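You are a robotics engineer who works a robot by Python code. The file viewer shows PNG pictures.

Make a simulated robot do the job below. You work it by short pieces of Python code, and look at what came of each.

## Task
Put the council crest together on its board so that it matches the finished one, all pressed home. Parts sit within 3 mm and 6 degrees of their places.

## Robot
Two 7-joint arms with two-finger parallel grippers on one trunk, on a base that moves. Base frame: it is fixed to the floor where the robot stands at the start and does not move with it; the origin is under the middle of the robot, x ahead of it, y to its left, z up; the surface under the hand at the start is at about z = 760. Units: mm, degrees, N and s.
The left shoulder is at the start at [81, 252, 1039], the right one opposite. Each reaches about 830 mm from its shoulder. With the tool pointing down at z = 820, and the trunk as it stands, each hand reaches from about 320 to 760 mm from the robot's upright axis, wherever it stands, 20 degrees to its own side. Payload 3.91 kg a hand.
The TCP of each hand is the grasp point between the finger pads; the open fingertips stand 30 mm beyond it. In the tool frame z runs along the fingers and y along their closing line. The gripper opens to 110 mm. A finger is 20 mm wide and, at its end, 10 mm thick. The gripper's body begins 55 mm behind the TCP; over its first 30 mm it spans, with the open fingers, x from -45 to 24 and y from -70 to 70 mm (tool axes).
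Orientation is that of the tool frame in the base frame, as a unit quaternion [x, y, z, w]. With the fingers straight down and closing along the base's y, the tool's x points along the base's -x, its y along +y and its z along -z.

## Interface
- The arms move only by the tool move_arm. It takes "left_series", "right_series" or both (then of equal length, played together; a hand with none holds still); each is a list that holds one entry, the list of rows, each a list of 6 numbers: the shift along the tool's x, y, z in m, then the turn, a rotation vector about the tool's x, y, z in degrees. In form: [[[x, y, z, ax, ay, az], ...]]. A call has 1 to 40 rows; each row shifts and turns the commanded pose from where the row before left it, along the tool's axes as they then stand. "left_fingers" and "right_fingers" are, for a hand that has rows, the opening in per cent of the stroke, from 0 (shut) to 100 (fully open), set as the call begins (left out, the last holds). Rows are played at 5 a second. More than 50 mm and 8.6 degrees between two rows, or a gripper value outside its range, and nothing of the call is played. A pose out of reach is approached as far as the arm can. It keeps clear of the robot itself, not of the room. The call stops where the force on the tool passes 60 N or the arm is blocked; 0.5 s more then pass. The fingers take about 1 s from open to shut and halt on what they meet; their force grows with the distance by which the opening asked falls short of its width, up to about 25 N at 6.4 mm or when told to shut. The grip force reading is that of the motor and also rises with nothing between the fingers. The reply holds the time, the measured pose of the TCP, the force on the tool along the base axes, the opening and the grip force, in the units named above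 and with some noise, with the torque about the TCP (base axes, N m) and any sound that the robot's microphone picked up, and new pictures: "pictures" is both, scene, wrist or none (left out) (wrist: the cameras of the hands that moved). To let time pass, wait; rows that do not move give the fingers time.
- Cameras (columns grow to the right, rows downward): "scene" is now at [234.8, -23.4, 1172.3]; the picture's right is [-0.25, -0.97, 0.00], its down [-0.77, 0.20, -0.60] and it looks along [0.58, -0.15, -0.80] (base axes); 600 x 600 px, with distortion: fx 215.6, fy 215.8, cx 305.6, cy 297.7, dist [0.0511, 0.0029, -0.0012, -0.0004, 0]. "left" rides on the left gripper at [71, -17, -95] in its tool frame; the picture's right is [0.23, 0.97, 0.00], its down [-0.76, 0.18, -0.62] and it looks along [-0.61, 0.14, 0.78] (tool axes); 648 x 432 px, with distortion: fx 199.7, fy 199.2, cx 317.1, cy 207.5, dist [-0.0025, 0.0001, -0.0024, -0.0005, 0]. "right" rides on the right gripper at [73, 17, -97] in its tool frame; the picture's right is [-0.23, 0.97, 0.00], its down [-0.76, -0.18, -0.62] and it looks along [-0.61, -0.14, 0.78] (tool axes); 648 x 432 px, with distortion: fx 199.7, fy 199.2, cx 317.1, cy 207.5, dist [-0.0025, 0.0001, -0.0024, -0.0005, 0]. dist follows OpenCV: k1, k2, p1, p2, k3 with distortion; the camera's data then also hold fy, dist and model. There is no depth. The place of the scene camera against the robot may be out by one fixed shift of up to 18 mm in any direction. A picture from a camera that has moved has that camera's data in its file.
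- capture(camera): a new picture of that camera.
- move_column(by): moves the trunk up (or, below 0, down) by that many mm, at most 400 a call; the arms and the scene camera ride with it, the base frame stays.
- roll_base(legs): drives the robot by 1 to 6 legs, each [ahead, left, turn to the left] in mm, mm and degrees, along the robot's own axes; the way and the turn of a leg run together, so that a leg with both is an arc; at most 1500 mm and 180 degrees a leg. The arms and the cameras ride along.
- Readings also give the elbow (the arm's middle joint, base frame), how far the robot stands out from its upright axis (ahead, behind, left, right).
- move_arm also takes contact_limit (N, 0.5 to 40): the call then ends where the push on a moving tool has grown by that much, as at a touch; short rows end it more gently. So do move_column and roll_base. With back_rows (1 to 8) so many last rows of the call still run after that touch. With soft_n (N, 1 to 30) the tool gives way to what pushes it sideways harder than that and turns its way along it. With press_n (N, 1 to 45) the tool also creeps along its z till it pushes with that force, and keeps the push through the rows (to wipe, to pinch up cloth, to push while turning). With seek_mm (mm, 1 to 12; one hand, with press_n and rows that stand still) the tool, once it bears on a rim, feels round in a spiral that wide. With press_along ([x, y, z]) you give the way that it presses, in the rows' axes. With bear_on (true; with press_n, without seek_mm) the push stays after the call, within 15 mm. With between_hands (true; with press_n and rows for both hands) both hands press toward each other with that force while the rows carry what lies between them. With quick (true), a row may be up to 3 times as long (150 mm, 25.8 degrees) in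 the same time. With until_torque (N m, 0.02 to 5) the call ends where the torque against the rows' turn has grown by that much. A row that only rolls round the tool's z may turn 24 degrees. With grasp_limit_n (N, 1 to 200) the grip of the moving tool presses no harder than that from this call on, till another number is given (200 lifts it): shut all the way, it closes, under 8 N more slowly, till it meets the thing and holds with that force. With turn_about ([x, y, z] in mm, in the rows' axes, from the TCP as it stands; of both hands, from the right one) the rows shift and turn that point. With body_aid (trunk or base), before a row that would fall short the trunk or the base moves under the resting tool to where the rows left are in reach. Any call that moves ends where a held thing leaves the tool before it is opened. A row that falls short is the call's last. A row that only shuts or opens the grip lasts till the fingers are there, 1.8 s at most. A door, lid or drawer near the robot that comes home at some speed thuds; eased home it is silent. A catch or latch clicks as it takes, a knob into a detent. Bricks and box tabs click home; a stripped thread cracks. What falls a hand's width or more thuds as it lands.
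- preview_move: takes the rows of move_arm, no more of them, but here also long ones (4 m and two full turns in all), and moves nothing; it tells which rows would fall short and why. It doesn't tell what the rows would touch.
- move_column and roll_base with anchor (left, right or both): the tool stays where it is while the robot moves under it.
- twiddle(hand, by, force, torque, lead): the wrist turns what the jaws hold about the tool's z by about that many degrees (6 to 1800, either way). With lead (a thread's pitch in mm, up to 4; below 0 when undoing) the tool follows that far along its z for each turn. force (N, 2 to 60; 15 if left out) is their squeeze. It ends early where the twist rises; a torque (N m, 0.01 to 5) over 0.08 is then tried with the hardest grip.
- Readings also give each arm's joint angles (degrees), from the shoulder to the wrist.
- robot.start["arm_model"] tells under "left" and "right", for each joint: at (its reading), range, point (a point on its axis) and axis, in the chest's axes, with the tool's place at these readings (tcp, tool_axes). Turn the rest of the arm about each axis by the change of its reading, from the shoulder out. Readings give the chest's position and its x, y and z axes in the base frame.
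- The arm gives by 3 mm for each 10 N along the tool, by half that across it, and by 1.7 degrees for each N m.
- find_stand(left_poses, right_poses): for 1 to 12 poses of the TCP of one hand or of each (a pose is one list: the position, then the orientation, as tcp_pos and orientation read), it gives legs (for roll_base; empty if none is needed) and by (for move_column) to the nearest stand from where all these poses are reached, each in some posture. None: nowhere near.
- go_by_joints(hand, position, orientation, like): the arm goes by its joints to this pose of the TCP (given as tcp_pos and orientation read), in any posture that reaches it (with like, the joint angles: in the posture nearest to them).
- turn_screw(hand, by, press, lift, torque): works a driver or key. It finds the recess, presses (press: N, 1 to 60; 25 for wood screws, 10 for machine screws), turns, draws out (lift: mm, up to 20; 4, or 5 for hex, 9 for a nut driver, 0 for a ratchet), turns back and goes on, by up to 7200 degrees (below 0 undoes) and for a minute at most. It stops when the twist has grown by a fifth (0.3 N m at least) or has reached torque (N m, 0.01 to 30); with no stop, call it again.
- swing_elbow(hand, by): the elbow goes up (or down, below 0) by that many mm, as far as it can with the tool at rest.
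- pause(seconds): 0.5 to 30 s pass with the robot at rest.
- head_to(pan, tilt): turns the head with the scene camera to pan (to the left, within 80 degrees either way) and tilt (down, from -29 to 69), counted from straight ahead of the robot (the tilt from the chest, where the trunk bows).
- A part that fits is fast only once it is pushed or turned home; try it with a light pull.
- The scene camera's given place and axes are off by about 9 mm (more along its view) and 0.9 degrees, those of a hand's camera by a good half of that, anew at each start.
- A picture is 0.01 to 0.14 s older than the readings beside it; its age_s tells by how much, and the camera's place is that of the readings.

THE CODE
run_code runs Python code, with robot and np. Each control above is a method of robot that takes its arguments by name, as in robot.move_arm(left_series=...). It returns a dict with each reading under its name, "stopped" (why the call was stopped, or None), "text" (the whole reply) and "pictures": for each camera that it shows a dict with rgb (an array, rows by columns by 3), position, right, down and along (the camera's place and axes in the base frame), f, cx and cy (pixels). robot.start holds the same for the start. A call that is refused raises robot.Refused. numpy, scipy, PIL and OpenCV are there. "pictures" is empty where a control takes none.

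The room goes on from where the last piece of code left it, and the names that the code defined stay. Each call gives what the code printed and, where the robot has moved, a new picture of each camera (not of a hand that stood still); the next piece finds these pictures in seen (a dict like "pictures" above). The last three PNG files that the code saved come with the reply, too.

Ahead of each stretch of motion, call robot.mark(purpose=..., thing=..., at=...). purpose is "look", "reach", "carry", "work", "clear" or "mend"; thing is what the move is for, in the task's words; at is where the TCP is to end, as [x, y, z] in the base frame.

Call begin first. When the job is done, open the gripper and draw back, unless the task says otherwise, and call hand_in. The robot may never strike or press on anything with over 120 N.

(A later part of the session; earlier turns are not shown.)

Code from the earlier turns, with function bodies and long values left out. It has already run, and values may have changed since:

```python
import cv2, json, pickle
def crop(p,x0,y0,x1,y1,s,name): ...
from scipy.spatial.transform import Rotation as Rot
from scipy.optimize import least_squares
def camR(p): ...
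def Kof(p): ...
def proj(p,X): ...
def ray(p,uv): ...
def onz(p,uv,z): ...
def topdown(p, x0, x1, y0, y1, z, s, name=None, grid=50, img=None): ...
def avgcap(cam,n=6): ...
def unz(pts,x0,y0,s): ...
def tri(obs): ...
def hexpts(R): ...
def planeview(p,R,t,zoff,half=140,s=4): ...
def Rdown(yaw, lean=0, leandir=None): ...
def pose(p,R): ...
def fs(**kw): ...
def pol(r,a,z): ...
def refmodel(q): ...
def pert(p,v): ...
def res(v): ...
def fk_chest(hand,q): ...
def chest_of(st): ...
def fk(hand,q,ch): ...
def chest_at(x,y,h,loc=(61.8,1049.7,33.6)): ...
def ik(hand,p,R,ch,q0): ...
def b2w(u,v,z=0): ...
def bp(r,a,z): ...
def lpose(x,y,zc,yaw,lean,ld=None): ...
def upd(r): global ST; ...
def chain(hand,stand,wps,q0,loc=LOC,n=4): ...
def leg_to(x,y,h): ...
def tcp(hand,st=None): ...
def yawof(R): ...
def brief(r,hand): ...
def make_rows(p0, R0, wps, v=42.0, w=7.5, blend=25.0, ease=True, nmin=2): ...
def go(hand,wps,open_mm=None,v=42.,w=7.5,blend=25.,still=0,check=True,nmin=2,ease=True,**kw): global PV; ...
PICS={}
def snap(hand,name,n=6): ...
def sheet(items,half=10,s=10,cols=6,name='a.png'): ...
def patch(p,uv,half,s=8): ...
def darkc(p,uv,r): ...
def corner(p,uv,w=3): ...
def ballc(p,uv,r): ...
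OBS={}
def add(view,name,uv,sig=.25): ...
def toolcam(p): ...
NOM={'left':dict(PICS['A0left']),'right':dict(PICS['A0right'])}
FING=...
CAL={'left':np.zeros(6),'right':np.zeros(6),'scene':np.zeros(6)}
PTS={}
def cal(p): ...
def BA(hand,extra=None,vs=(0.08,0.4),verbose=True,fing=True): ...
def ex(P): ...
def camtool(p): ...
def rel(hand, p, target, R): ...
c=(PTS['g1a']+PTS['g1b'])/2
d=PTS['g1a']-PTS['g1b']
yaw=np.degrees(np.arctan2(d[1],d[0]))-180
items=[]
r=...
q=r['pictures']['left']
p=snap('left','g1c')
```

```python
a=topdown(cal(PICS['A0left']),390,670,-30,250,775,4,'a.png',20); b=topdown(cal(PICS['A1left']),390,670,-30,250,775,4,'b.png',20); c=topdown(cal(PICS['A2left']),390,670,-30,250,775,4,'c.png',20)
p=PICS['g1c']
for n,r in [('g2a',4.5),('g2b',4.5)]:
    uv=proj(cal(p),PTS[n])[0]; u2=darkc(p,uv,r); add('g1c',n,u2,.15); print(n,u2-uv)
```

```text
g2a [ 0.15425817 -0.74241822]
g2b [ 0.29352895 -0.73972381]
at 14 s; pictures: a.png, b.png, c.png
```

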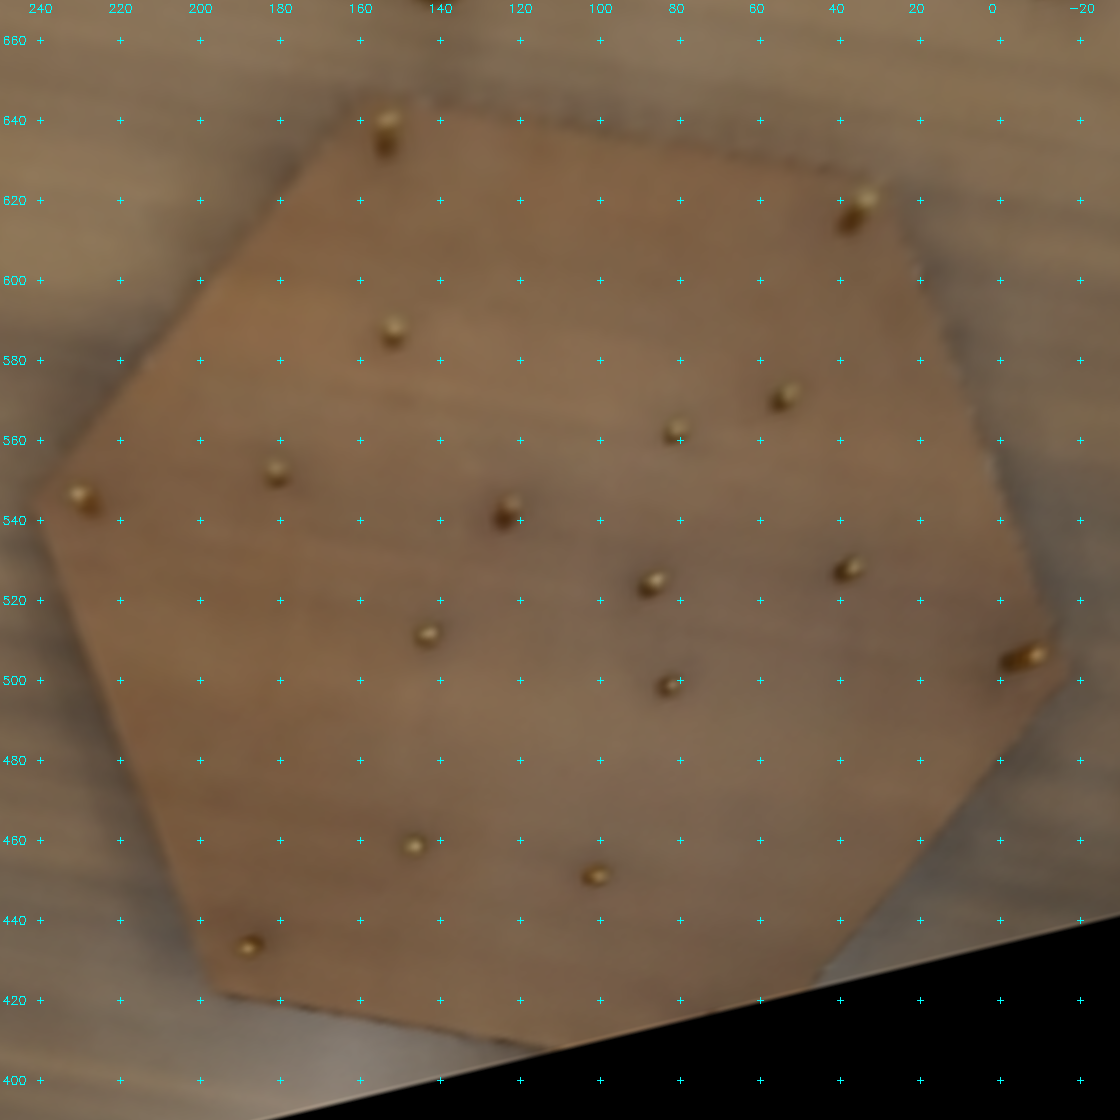

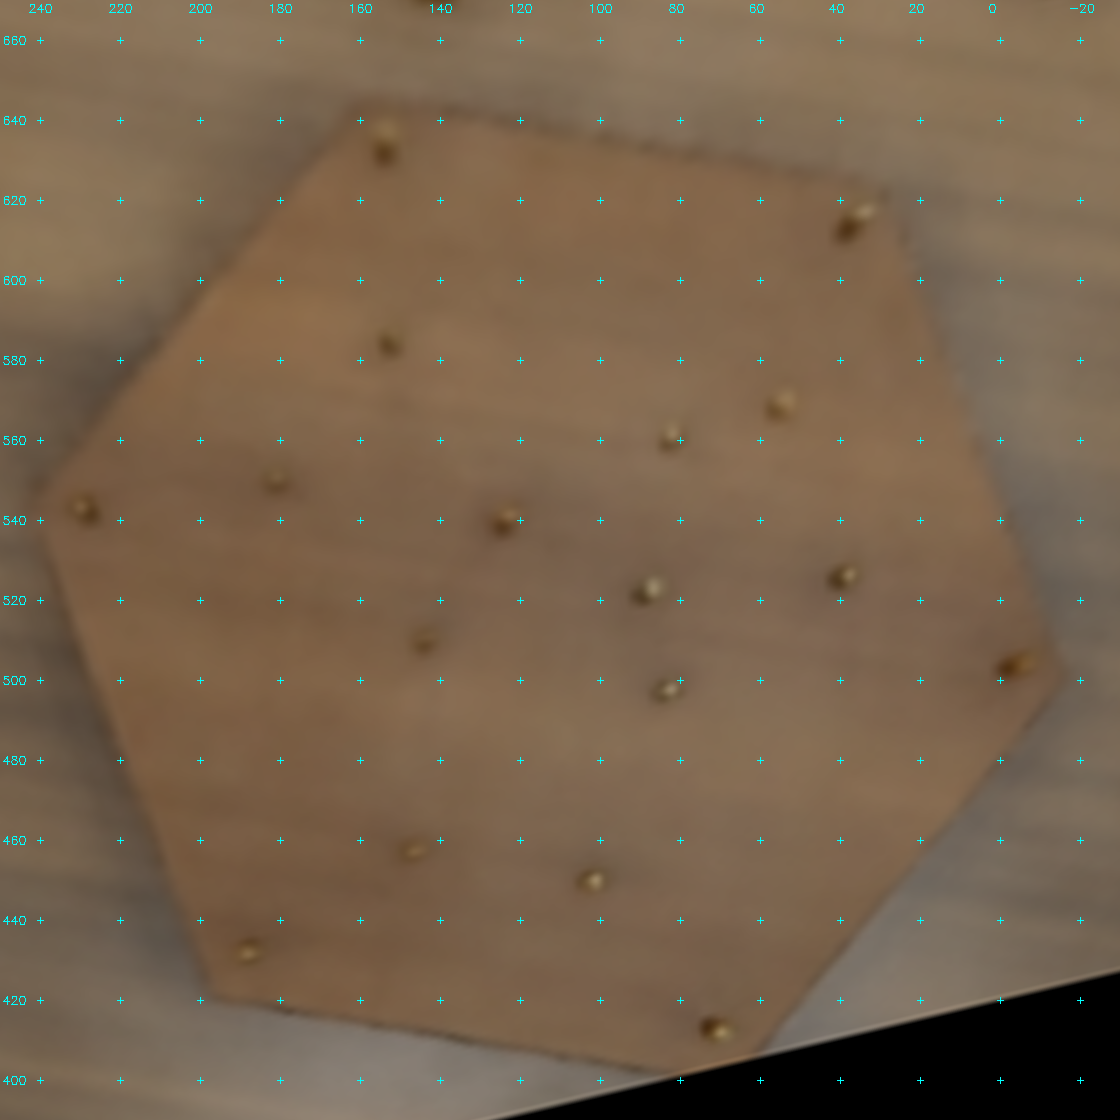

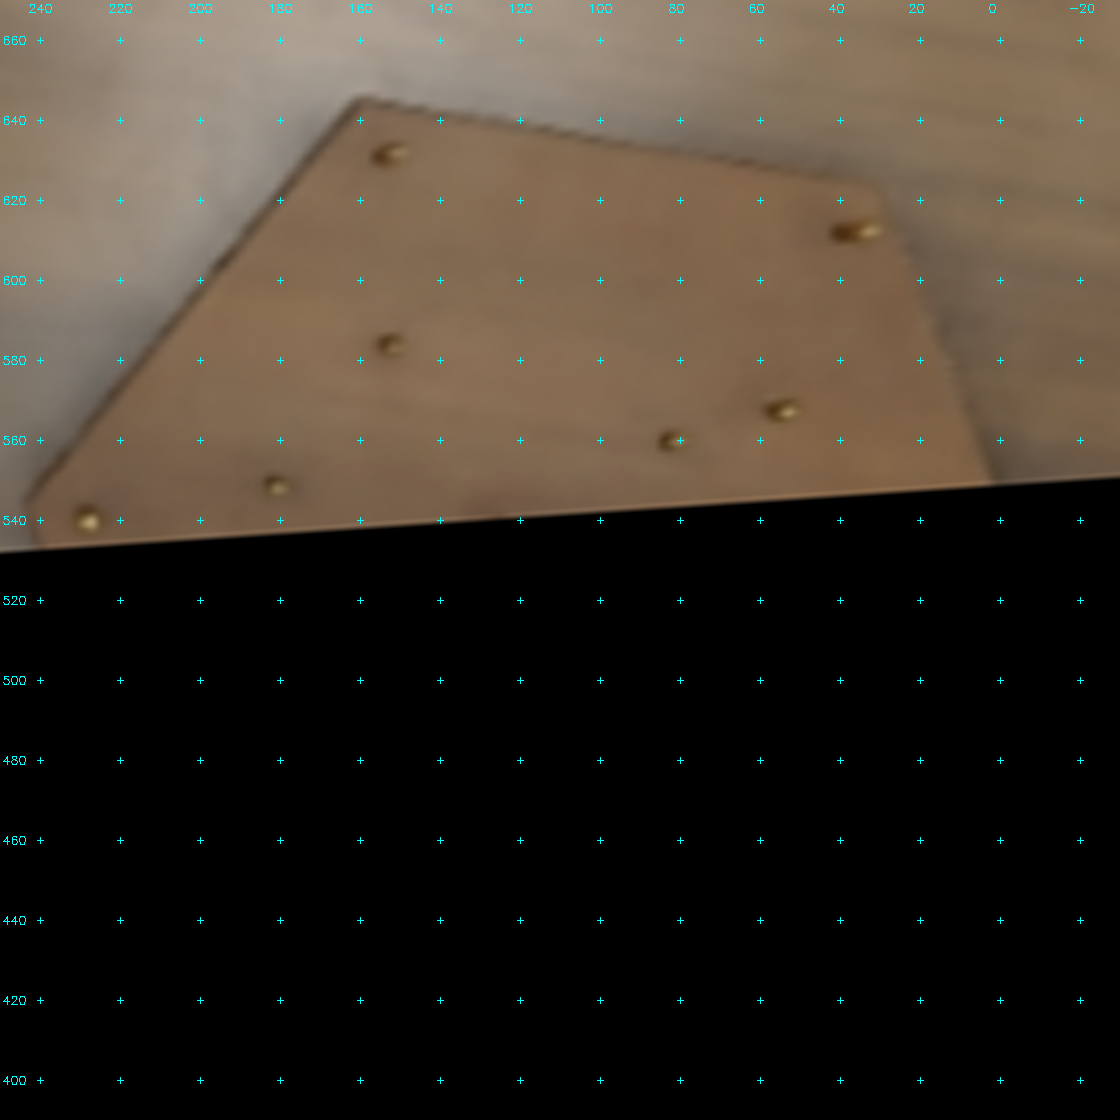

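```python
BC=np.array([522.7,113.2]); BH=-10.
tgt=bp(100.2,90,809); print(tgt)
robot.mark(purpose='carry',thing='first gold bar of the crest',at=list(map(float,tgt)))
p0,R0=tcp('left')
go('left',[(p0+[0,0,85],Rdown(-99.7)),([606,190,865],Rdown(-100))],blend=45)
p=snap('left','g1w'); print(camtool(p)[0],yawof(camtool(p)[1])); crop(p,0,0,648,432,2,'a.png'); topdown(cal(p),390,670,-30,250,775,4,'b.png',20)
```

```text
[621.37773685  95.8004526  809.        ]
t=16.9 left p=[604.6 188.7 863.1] yaw=-99.98 z=[ 0.007  0.004 -1.   ] F=[0.1, 0.7, 0.2] M=[-0.01, 0.03, -0.03] open=17.0 gf=24.8 q=[109.2, 29.4, -95.0, 105.2, 80.8, -83.6, -13.8] el=[554.8, 490.2, 1096.0] base=[129.3, 169.8, -9.6] chest=[173.5, 160.3, 1144.4] stopped=None
   >> left joints allow a turn about the tool's z of: [160.0, -200.0]
[604.45670926 189.36126547 861.99713298] -99.99833775251486
at 17 s; pictures: scene, left, a.png, b.png
```

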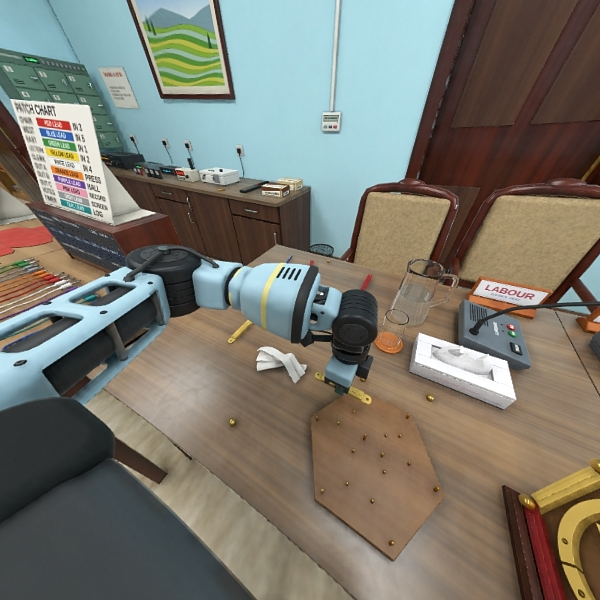

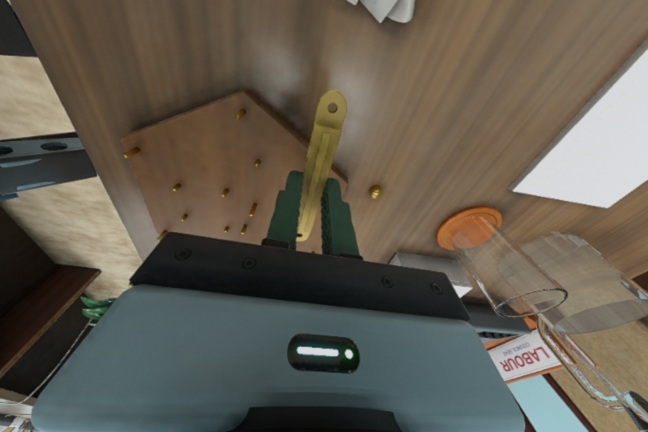

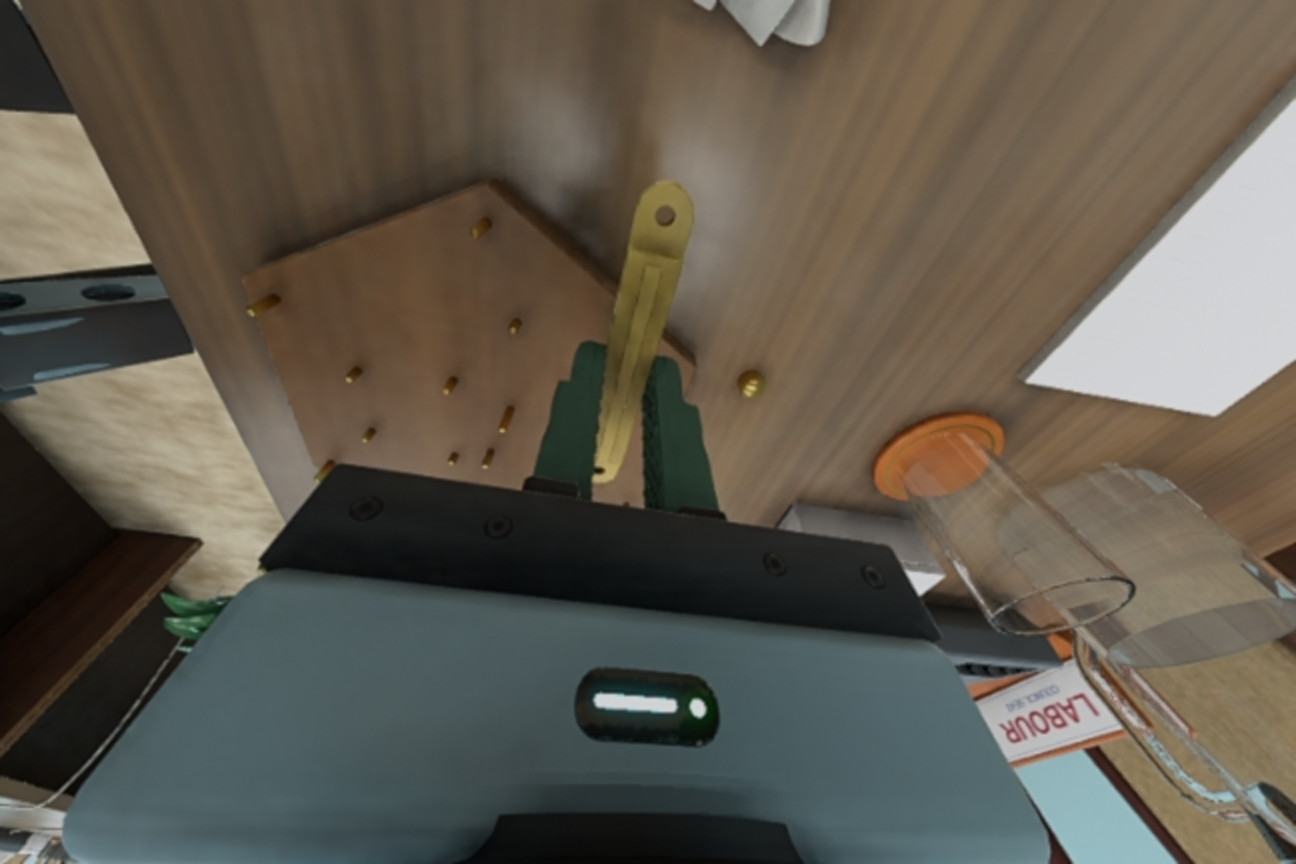

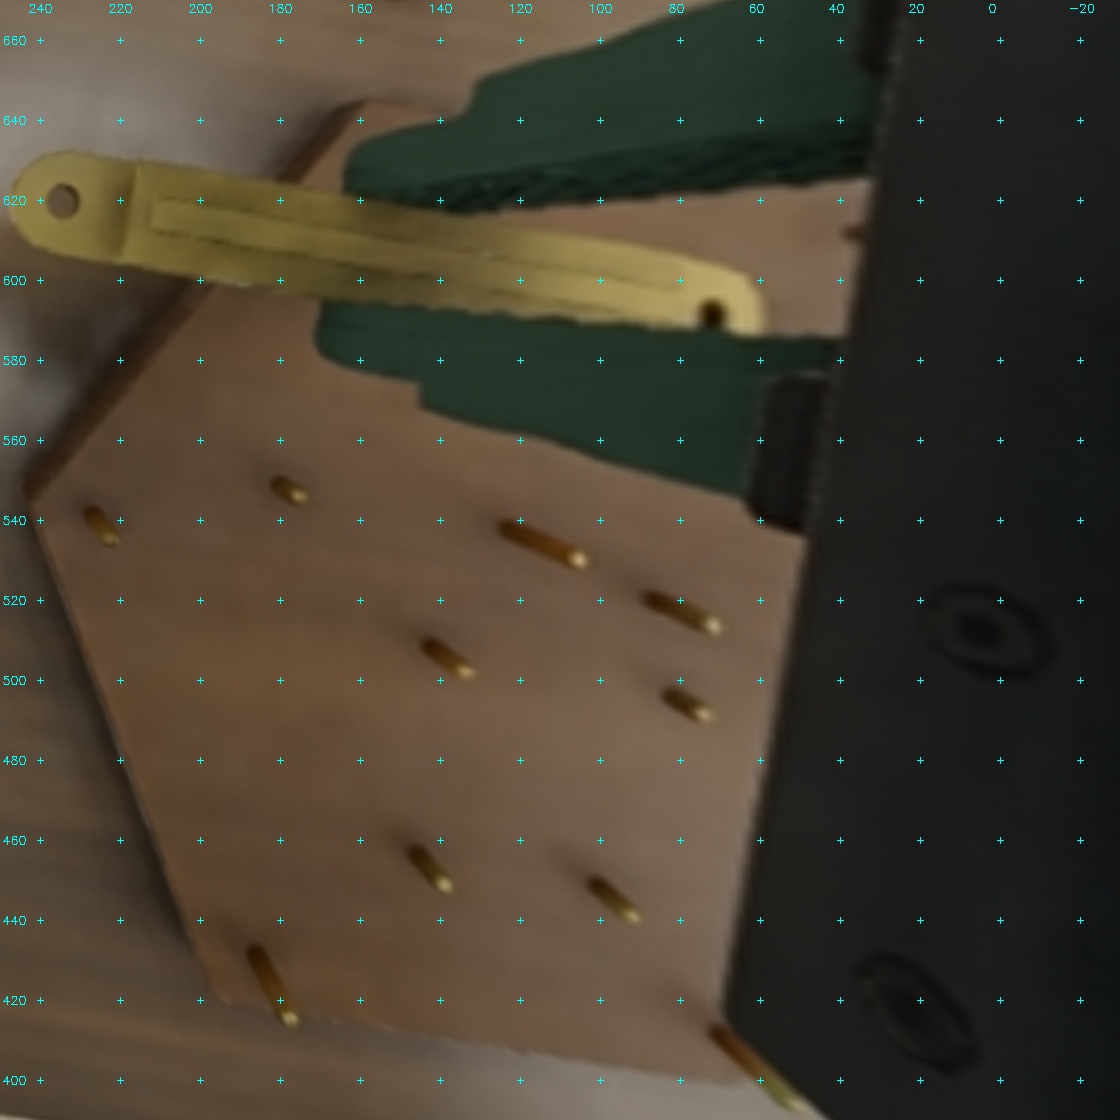

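```python
go('left',[rel('left',p,[618,97.5,846],Rdown(-100))],v=30)
p=snap('left','g1p',10); print(camtool(p)[0],yawof(camtool(p)[1])); crop(p,40,0,440,270,4,'a.png'); crop(PICS['g1w'],110,80,370,260,6,'b.png')
```

```text
t=18.5 left p=[617.9  97.8 846.2] yaw=-99.98 z=[ 0.006 -0.    -1.   ] F=[-0.1, -0.3, -0.2] M=[0.02, -0.04, 0.04] open=17.0 gf=25.1 q=[107.3, 13.4, -94.8, 87.9, 80.7, -82.7, -14.8] el=[561.7, 397.1, 1079.2] base=[129.3, 169.8, -9.6] chest=[173.4, 160.4, 1144.8] stopped=None
   >> left joints allow a turn about the tool's z of: [150.0, -190.0]
[618.27123844  98.19644614 845.54618484] -99.94615201551763
at 19 s; pictures: scene, left, a.png, b.png
```

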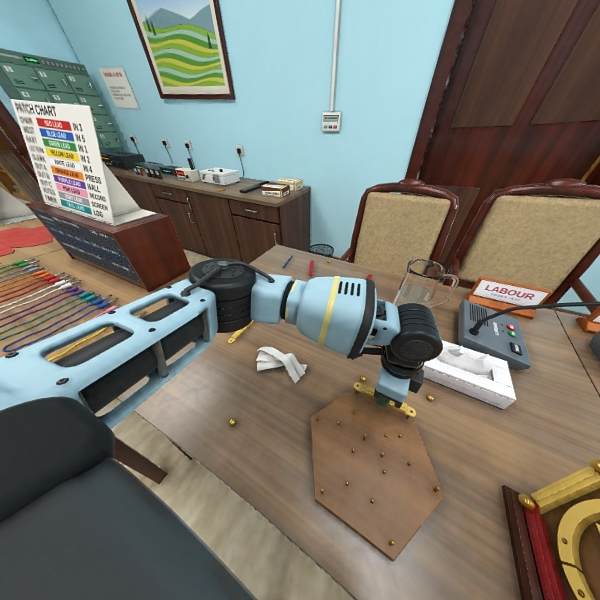

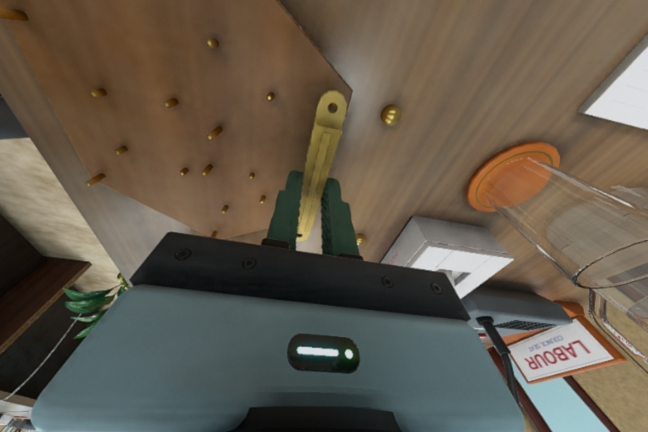

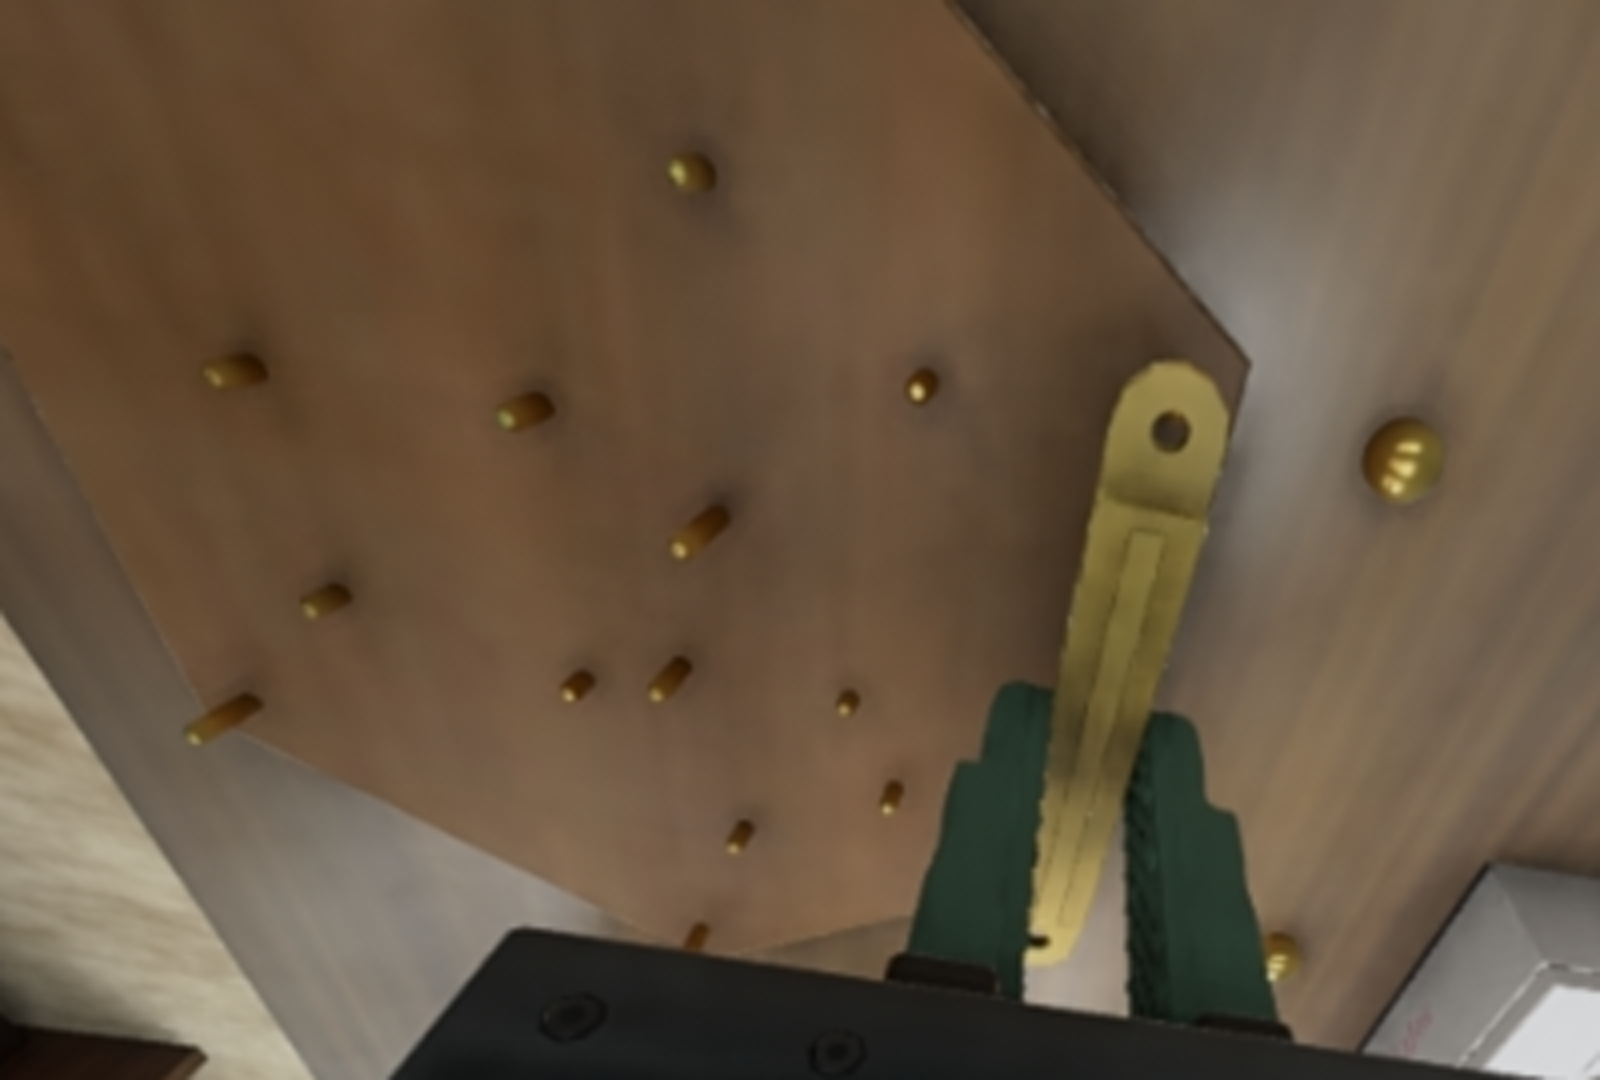

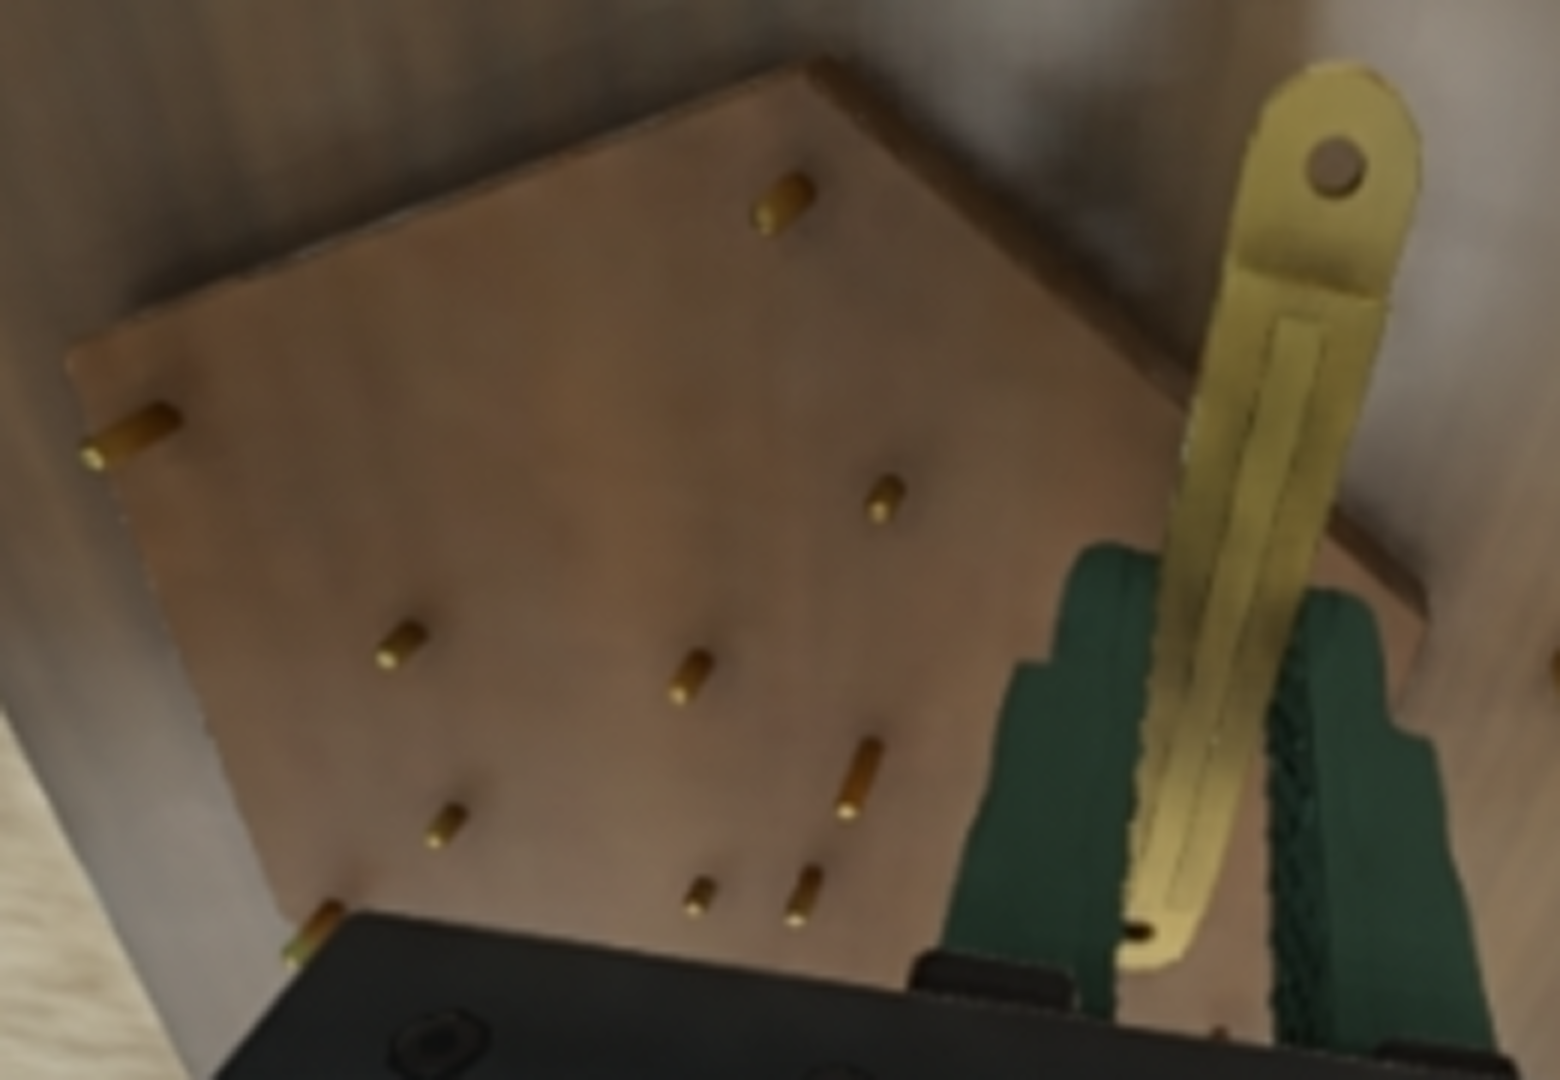

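```python
from scipy.ndimage import map_coordinates, gaussian_filter1d
def fimg(p):
    if 'f32' not in p: p['f32']=p['rgb'].astype(np.float32)
    return p['f32']
def edge_search(p,uv,nr,d=2.5,wts=(1,1,1.6),sg=None):
    s=np.arange(-d-1,d+1.001,.125); pts=uv[:,None,:]+nr[:,None,:]*s[None,:,None]
    mx=pts[...,0].astype(np.float32); my=pts[...,1].astype(np.float32)
    pr=np.stack([map_coordinates(p.setdefault('spl',[__import__('scipy.ndimage',fromlist=['x']).spline_filter(fimg(p)[...,c],3) for c in range(3)])[c],[my,mx],order=3,prefilter=False,mode='nearest') for c in range(3)],-1)
    gr=gaussian_filter1d(pr,3,axis=1,order=1)*8
    g=np.sqrt(((gr*np.array(wts))**2).sum(-1)) if sg is None else np.maximum(gr@np.array(sg,float),0)
    gw=g*np.exp(-.5*(s/(d*1.1))**2)[None]; gw[:,:8]=0; gw[:,-8:]=0
    k=gw.argmax(1); i=np.arange(len(uv))
    for _ in range(3):
        k=np.clip(k+(g[i,k+1]>g[i,k]).astype(int)-(g[i,k-1]>g[i,k]).astype(int),2,len(s)-3)
    a,b,c=g[i,k-1],g[i,k],g[i,k+1]; ok=(b>=a)&(b>=c); off=np.clip(.5*(a-c)/(a-2*b+c-1e-9),-1,1)
    return s[k]+off*.125,b*ok
def inview(p,uv,m=3):
    h,w=p['rgb'].shape[:2]; return (uv[:,0]>m)&(uv[:,0]<w-m)&(uv[:,1]>m)&(uv[:,1]<h-m)
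def hull_samples(uv,step=1.0):
    from scipy.spatial import ConvexHull
    hv=ConvexHull(uv).vertices; I=[];J=[];W=[];N=[]
    for a,b in zip(hv,np.roll(hv,-1)):
        d=uv[b]-uv[a];L=np.linalg.norm(d)
        if L<1e-6: continue
        n=max(1,int(round(L/step)))
        for k in range(n): I.append(a);J.append(b);W.append((k+.5)/n);N.append([d[1]/L,-d[0]/L])
    return np.array(I),np.array(J),np.array(W)[:,None],np.array(N)
def peg_cloud(x,y,z,h,r=2.1,rt=1.0,ht=2.5,n=14):
    a=np.arange(n)*2*np.pi/n; c=np.stack([np.cos(a),np.sin(a),0*a],1)
    return np.vstack([c*r+[x,y,z],c*r+[x,y,z+h-ht],c*rt+[x,y,z+h]])
def fit_peg(p,x,y,z,h,iters=(3,2,1.5,1.2),freeh=True,r=2.1,**kw):
    c=cal(p); v=np.array([x,y,h,r])
    for d in iters:
        uv=proj(c,peg_cloud(v[0],v[1],z,v[2],v[3],**kw)); I,J,W,N=hull_samples(uv); q=uv[I]*(1-W)+uv[J]*W
        off,st=edge_search(p,q,N,d); tq=q+N*off[:,None]; w=np.clip(st/np.percentile(st,60),0,1)*inview(p,q)
        def f(u):
            uv=proj(c,peg_cloud(u[0],u[1],z,u[2],u[3],**kw)); return np.r_[(((uv[I]*(1-W)+uv[J]*W)-tq)*N).sum(1)*w/.3,(u[2]-h)/(3 if freeh else .05),(u[3]-r)/.3]
        s=least_squares(f,v,loss='soft_l1'); v=s.x
    return v,np.sqrt(np.mean(s.fun**2))*.3,proj(c,peg_cloud(v[0],v[1],z,v[2],v[3],**kw))
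PEG={'o%d'%a:pol(115.8,a,19) for a in [0,60,120,180,240,300]}
PEG.update({'r48':pol(72.6,48,9),'r132':pol(72.6,132,9),'r168':pol(72.6,168,9),'r252':pol(72.6,252,9),'r288':pol(72.6,288,9),'r12':pol(72.6,12,9),
 'gT':[-13.5,13.5,21],'gL':[-28,-19.5,13],'bT':[26,2,14],'bL':[34.5,-21,8],'sun':[26,42,6]})
ZB=775.
PF={}
items=[]
for vn,names_ in [('g1p',['r168','r132','r252','r288','o300','gL','gT','bT','bL','sun','r48','r12']),('g1w',['o180','o240','r168','r252','r288','gL','gT','bT','bL'])]:
    p=PICS[vn]
    for n in names_:
        u,v_,h=PEG[n]; X=b2w(u,v_,ZB); v,e,uv=fit_peg(p,X[0],X[1],ZB,h,iters=(4,3,2,1.5,1.2)); PF[(vn,n)]=v
        print(vn,n,(v[:2]-X[:2]).round(2),v[2:].round(2),round(e,2))
        I,J,W,N=hull_samples(uv); items.append((vn+' '+n,p,uv.mean(0),uv[I]*(1-W)+uv[J]*W))
sheet(items,12,10,6,'a.png')
```

```text
g1p r168 [-1.16  0.73] [3.51 2.56] 0.16
g1p r132 [-1.88 -0.91] [3.36 1.06] 0.31
g1p r252 [-2.26 -0.32] [6.89 2.45] 0.12
g1p r288 [-2.27 -1.15] [7.15 2.47] 0.12
g1p o300 [-2.19 -1.55] [15.39  2.43] 0.26
g1p gL [-0.02 -0.53] [8.69 2.5 ] 0.16
g1p gT [-0.53  0.16] [17.16  2.42] 0.11
g1p bT [0.24 1.11] [11.89  2.38] 0.14
g1p bL [-0.07  0.38] [5.51 2.45] 0.29
g1p sun [-0.53  0.98] [1.89 2.43] 0.29
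g1p r48 [-0.13 -1.15] [6.9  2.34] 0.23
g1p r12 [-0.9 -1.7] [7.13 2.42] 0.28
g1w o180 [-1.69 -0.45] [15.39  2.49] 0.2
g1w o240 [-2.53 -1.62] [14.46  2.42] 0.12
g1w r168 [-1.2  -0.51] [5.39 2.42] 0.19
g1w r252 [-2.29 -1.63] [7.2  2.44] 0.2
g1w r288 [-2.14 -2.44] [7.32 2.34] 0.21
g1w gL [-0.11 -1.92] [8.98 2.44] 0.14
g1w gT [-0.64 -1.16] [17.66  2.43] 0.13
g1w bT [-0.11 -0.47] [12.2   2.38] 0.22
g1w bL [-0.84  2.52] [8.59 0.76] 0.42
at 19 s; pictures: a.png
```

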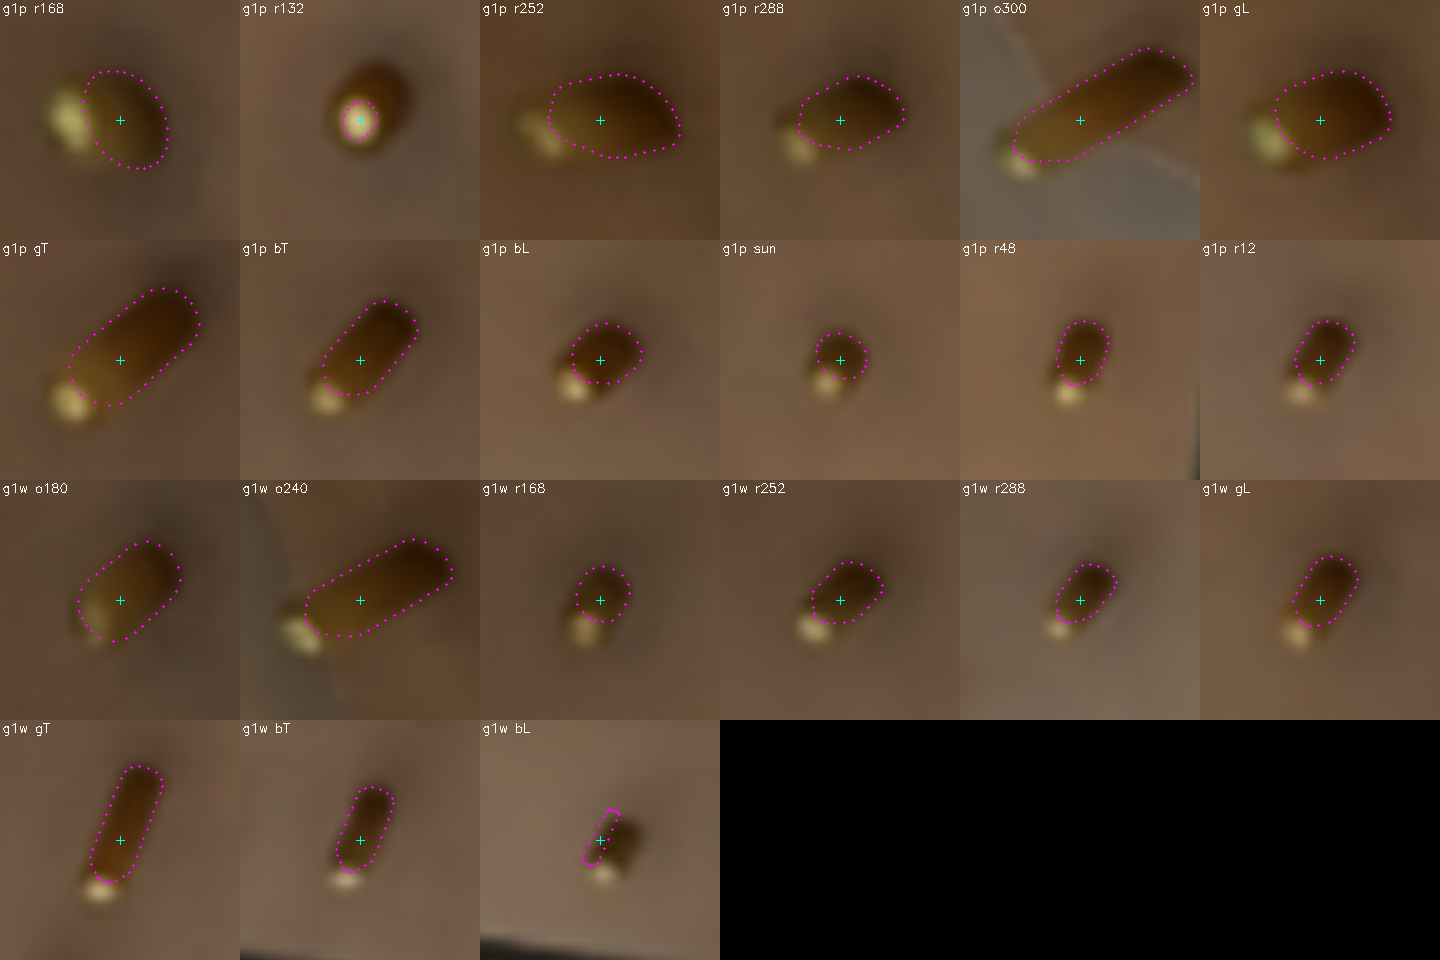

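```python
def brightc(p,uv,r,search=3):
    t,U,V=patch(p,uv,search+r*2); g=t[...,1]+t[...,2]*.5
    gs=cv2.GaussianBlur(g,(0,0),max(.6*r,.6)*8)-cv2.GaussianBlur(g,(0,0),max(1.6*r,1.6)*8); d=np.hypot(U-uv[0],V-uv[1]); gs[d>search]=-1e9
    k=np.unravel_index(gs.argmax(),gs.shape); uv=np.array([U[k],V[k]])
    for it in range(4):
        t,U,V=patch(p,uv,r*2.4); g=t[...,1]+t[...,2]*.5; d=np.hypot(U-uv[0],V-uv[1])
        bg=np.percentile(g[(d>r*1.5)&(d<r*2.2)],75); hi=np.percentile(g[d<r],85)
        w=np.clip(((g-bg)/(hi-bg+1e-6)-.25)*2,0,1)*(d<r*1.7); uv=np.array([(w*U).sum(),(w*V).sum()])/(w.sum()+1e-9)
    return uv,hi-bg
def fit_base(p,x,y,z,h,iters=(2.5,1.5,1.2,1.2),r=2.45):
    c=cal(p); v=np.array([x,y,r]); n=24
    for d in iters:
        cl=lambda u: peg_cloud(u[0],u[1],z,h,u[2],1.4,1.5,n)
        X=cl(v); uv=proj(c,X); I,J,W,N=hull_samples(uv,.7); zz=(X[I]*(1-W)+X[J]*W)[:,2]; k=zz<z+max(h-4,1); I,J,W,N=I[k],J[k],W[k],N[k]
        q=uv[I]*(1-W)+uv[J]*W
        off,st=edge_search(p,q,N,d,sg=(.3,.6,1.5)); tq=q+N*off[:,None]; w=np.clip(st/np.percentile(st,50),0,1)*inview(p,q)
        def f(u):
            uv=proj(c,cl(u)); return np.r_[(((uv[I]*(1-W)+uv[J]*W)-tq)*N).sum(1)*w/.3,(u[2]-r)/.1]
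        s=least_squares(f,v,loss='soft_l1'); v=s.x
    return v,np.sqrt(np.mean(s.fun**2))*.3,q
BC=BC+[-1.6,-.6]
for k,v in PEG.items(): v[2]={'o':18,'r':10}.get(k[0],0) or {'gT':21,'gL':12,'bT':15,'bL':8.5,'sun':5}[k]
PEG['gL'][1]+=1.7;PEG['gT'][1]+=1.1;PEG['bT'][1]+=1.7;PEG['bT'][0]-=1.7;PEG['bL'][1]+=1.5;PEG['bL'][0]-=1;PEG['sun'][1]+=1;PEG['sun'][0]-=1.6
def peg_obs(vn,names_,base=True,show='a.png',search=3):
    p=PICS[vn]; items=[]
    for n in names_:
        u,v_,h=PEG[n]; X=b2w(u,v_,ZB); c=cal(p); dist=(X-c['position'])@c['along']
        ex_=[]
        if base:
            v,e,q=fit_base(p,X[0],X[1],ZB,h); add(vn,n+'_b',proj(c,[v[0],v[1],ZB])[0],.3); X[:2]=v[:2]; ex_=[q]
        t0=proj(c,X+[0,0,h])[0]; t,con=brightc(p,t0,max(1.4*200/(dist-h),1.2),search); add(vn,n+'_t',t,.25 if con>25 else .5)
        items.append((f'{vn} {n} {con:.0f}',p,t,*ex_,t0))
    return items
it=peg_obs('g1p',['r168','r132','r252','r288','o300','gL','gT','bT','bL','sun','r48','r12'])+peg_obs('g1w',['o180','o240','r168','r252','r288','gL','gT','bT','bL'])
sheet(it,16,7,7,'a.png')
```

```text
at 19 s; pictures: a.png
```

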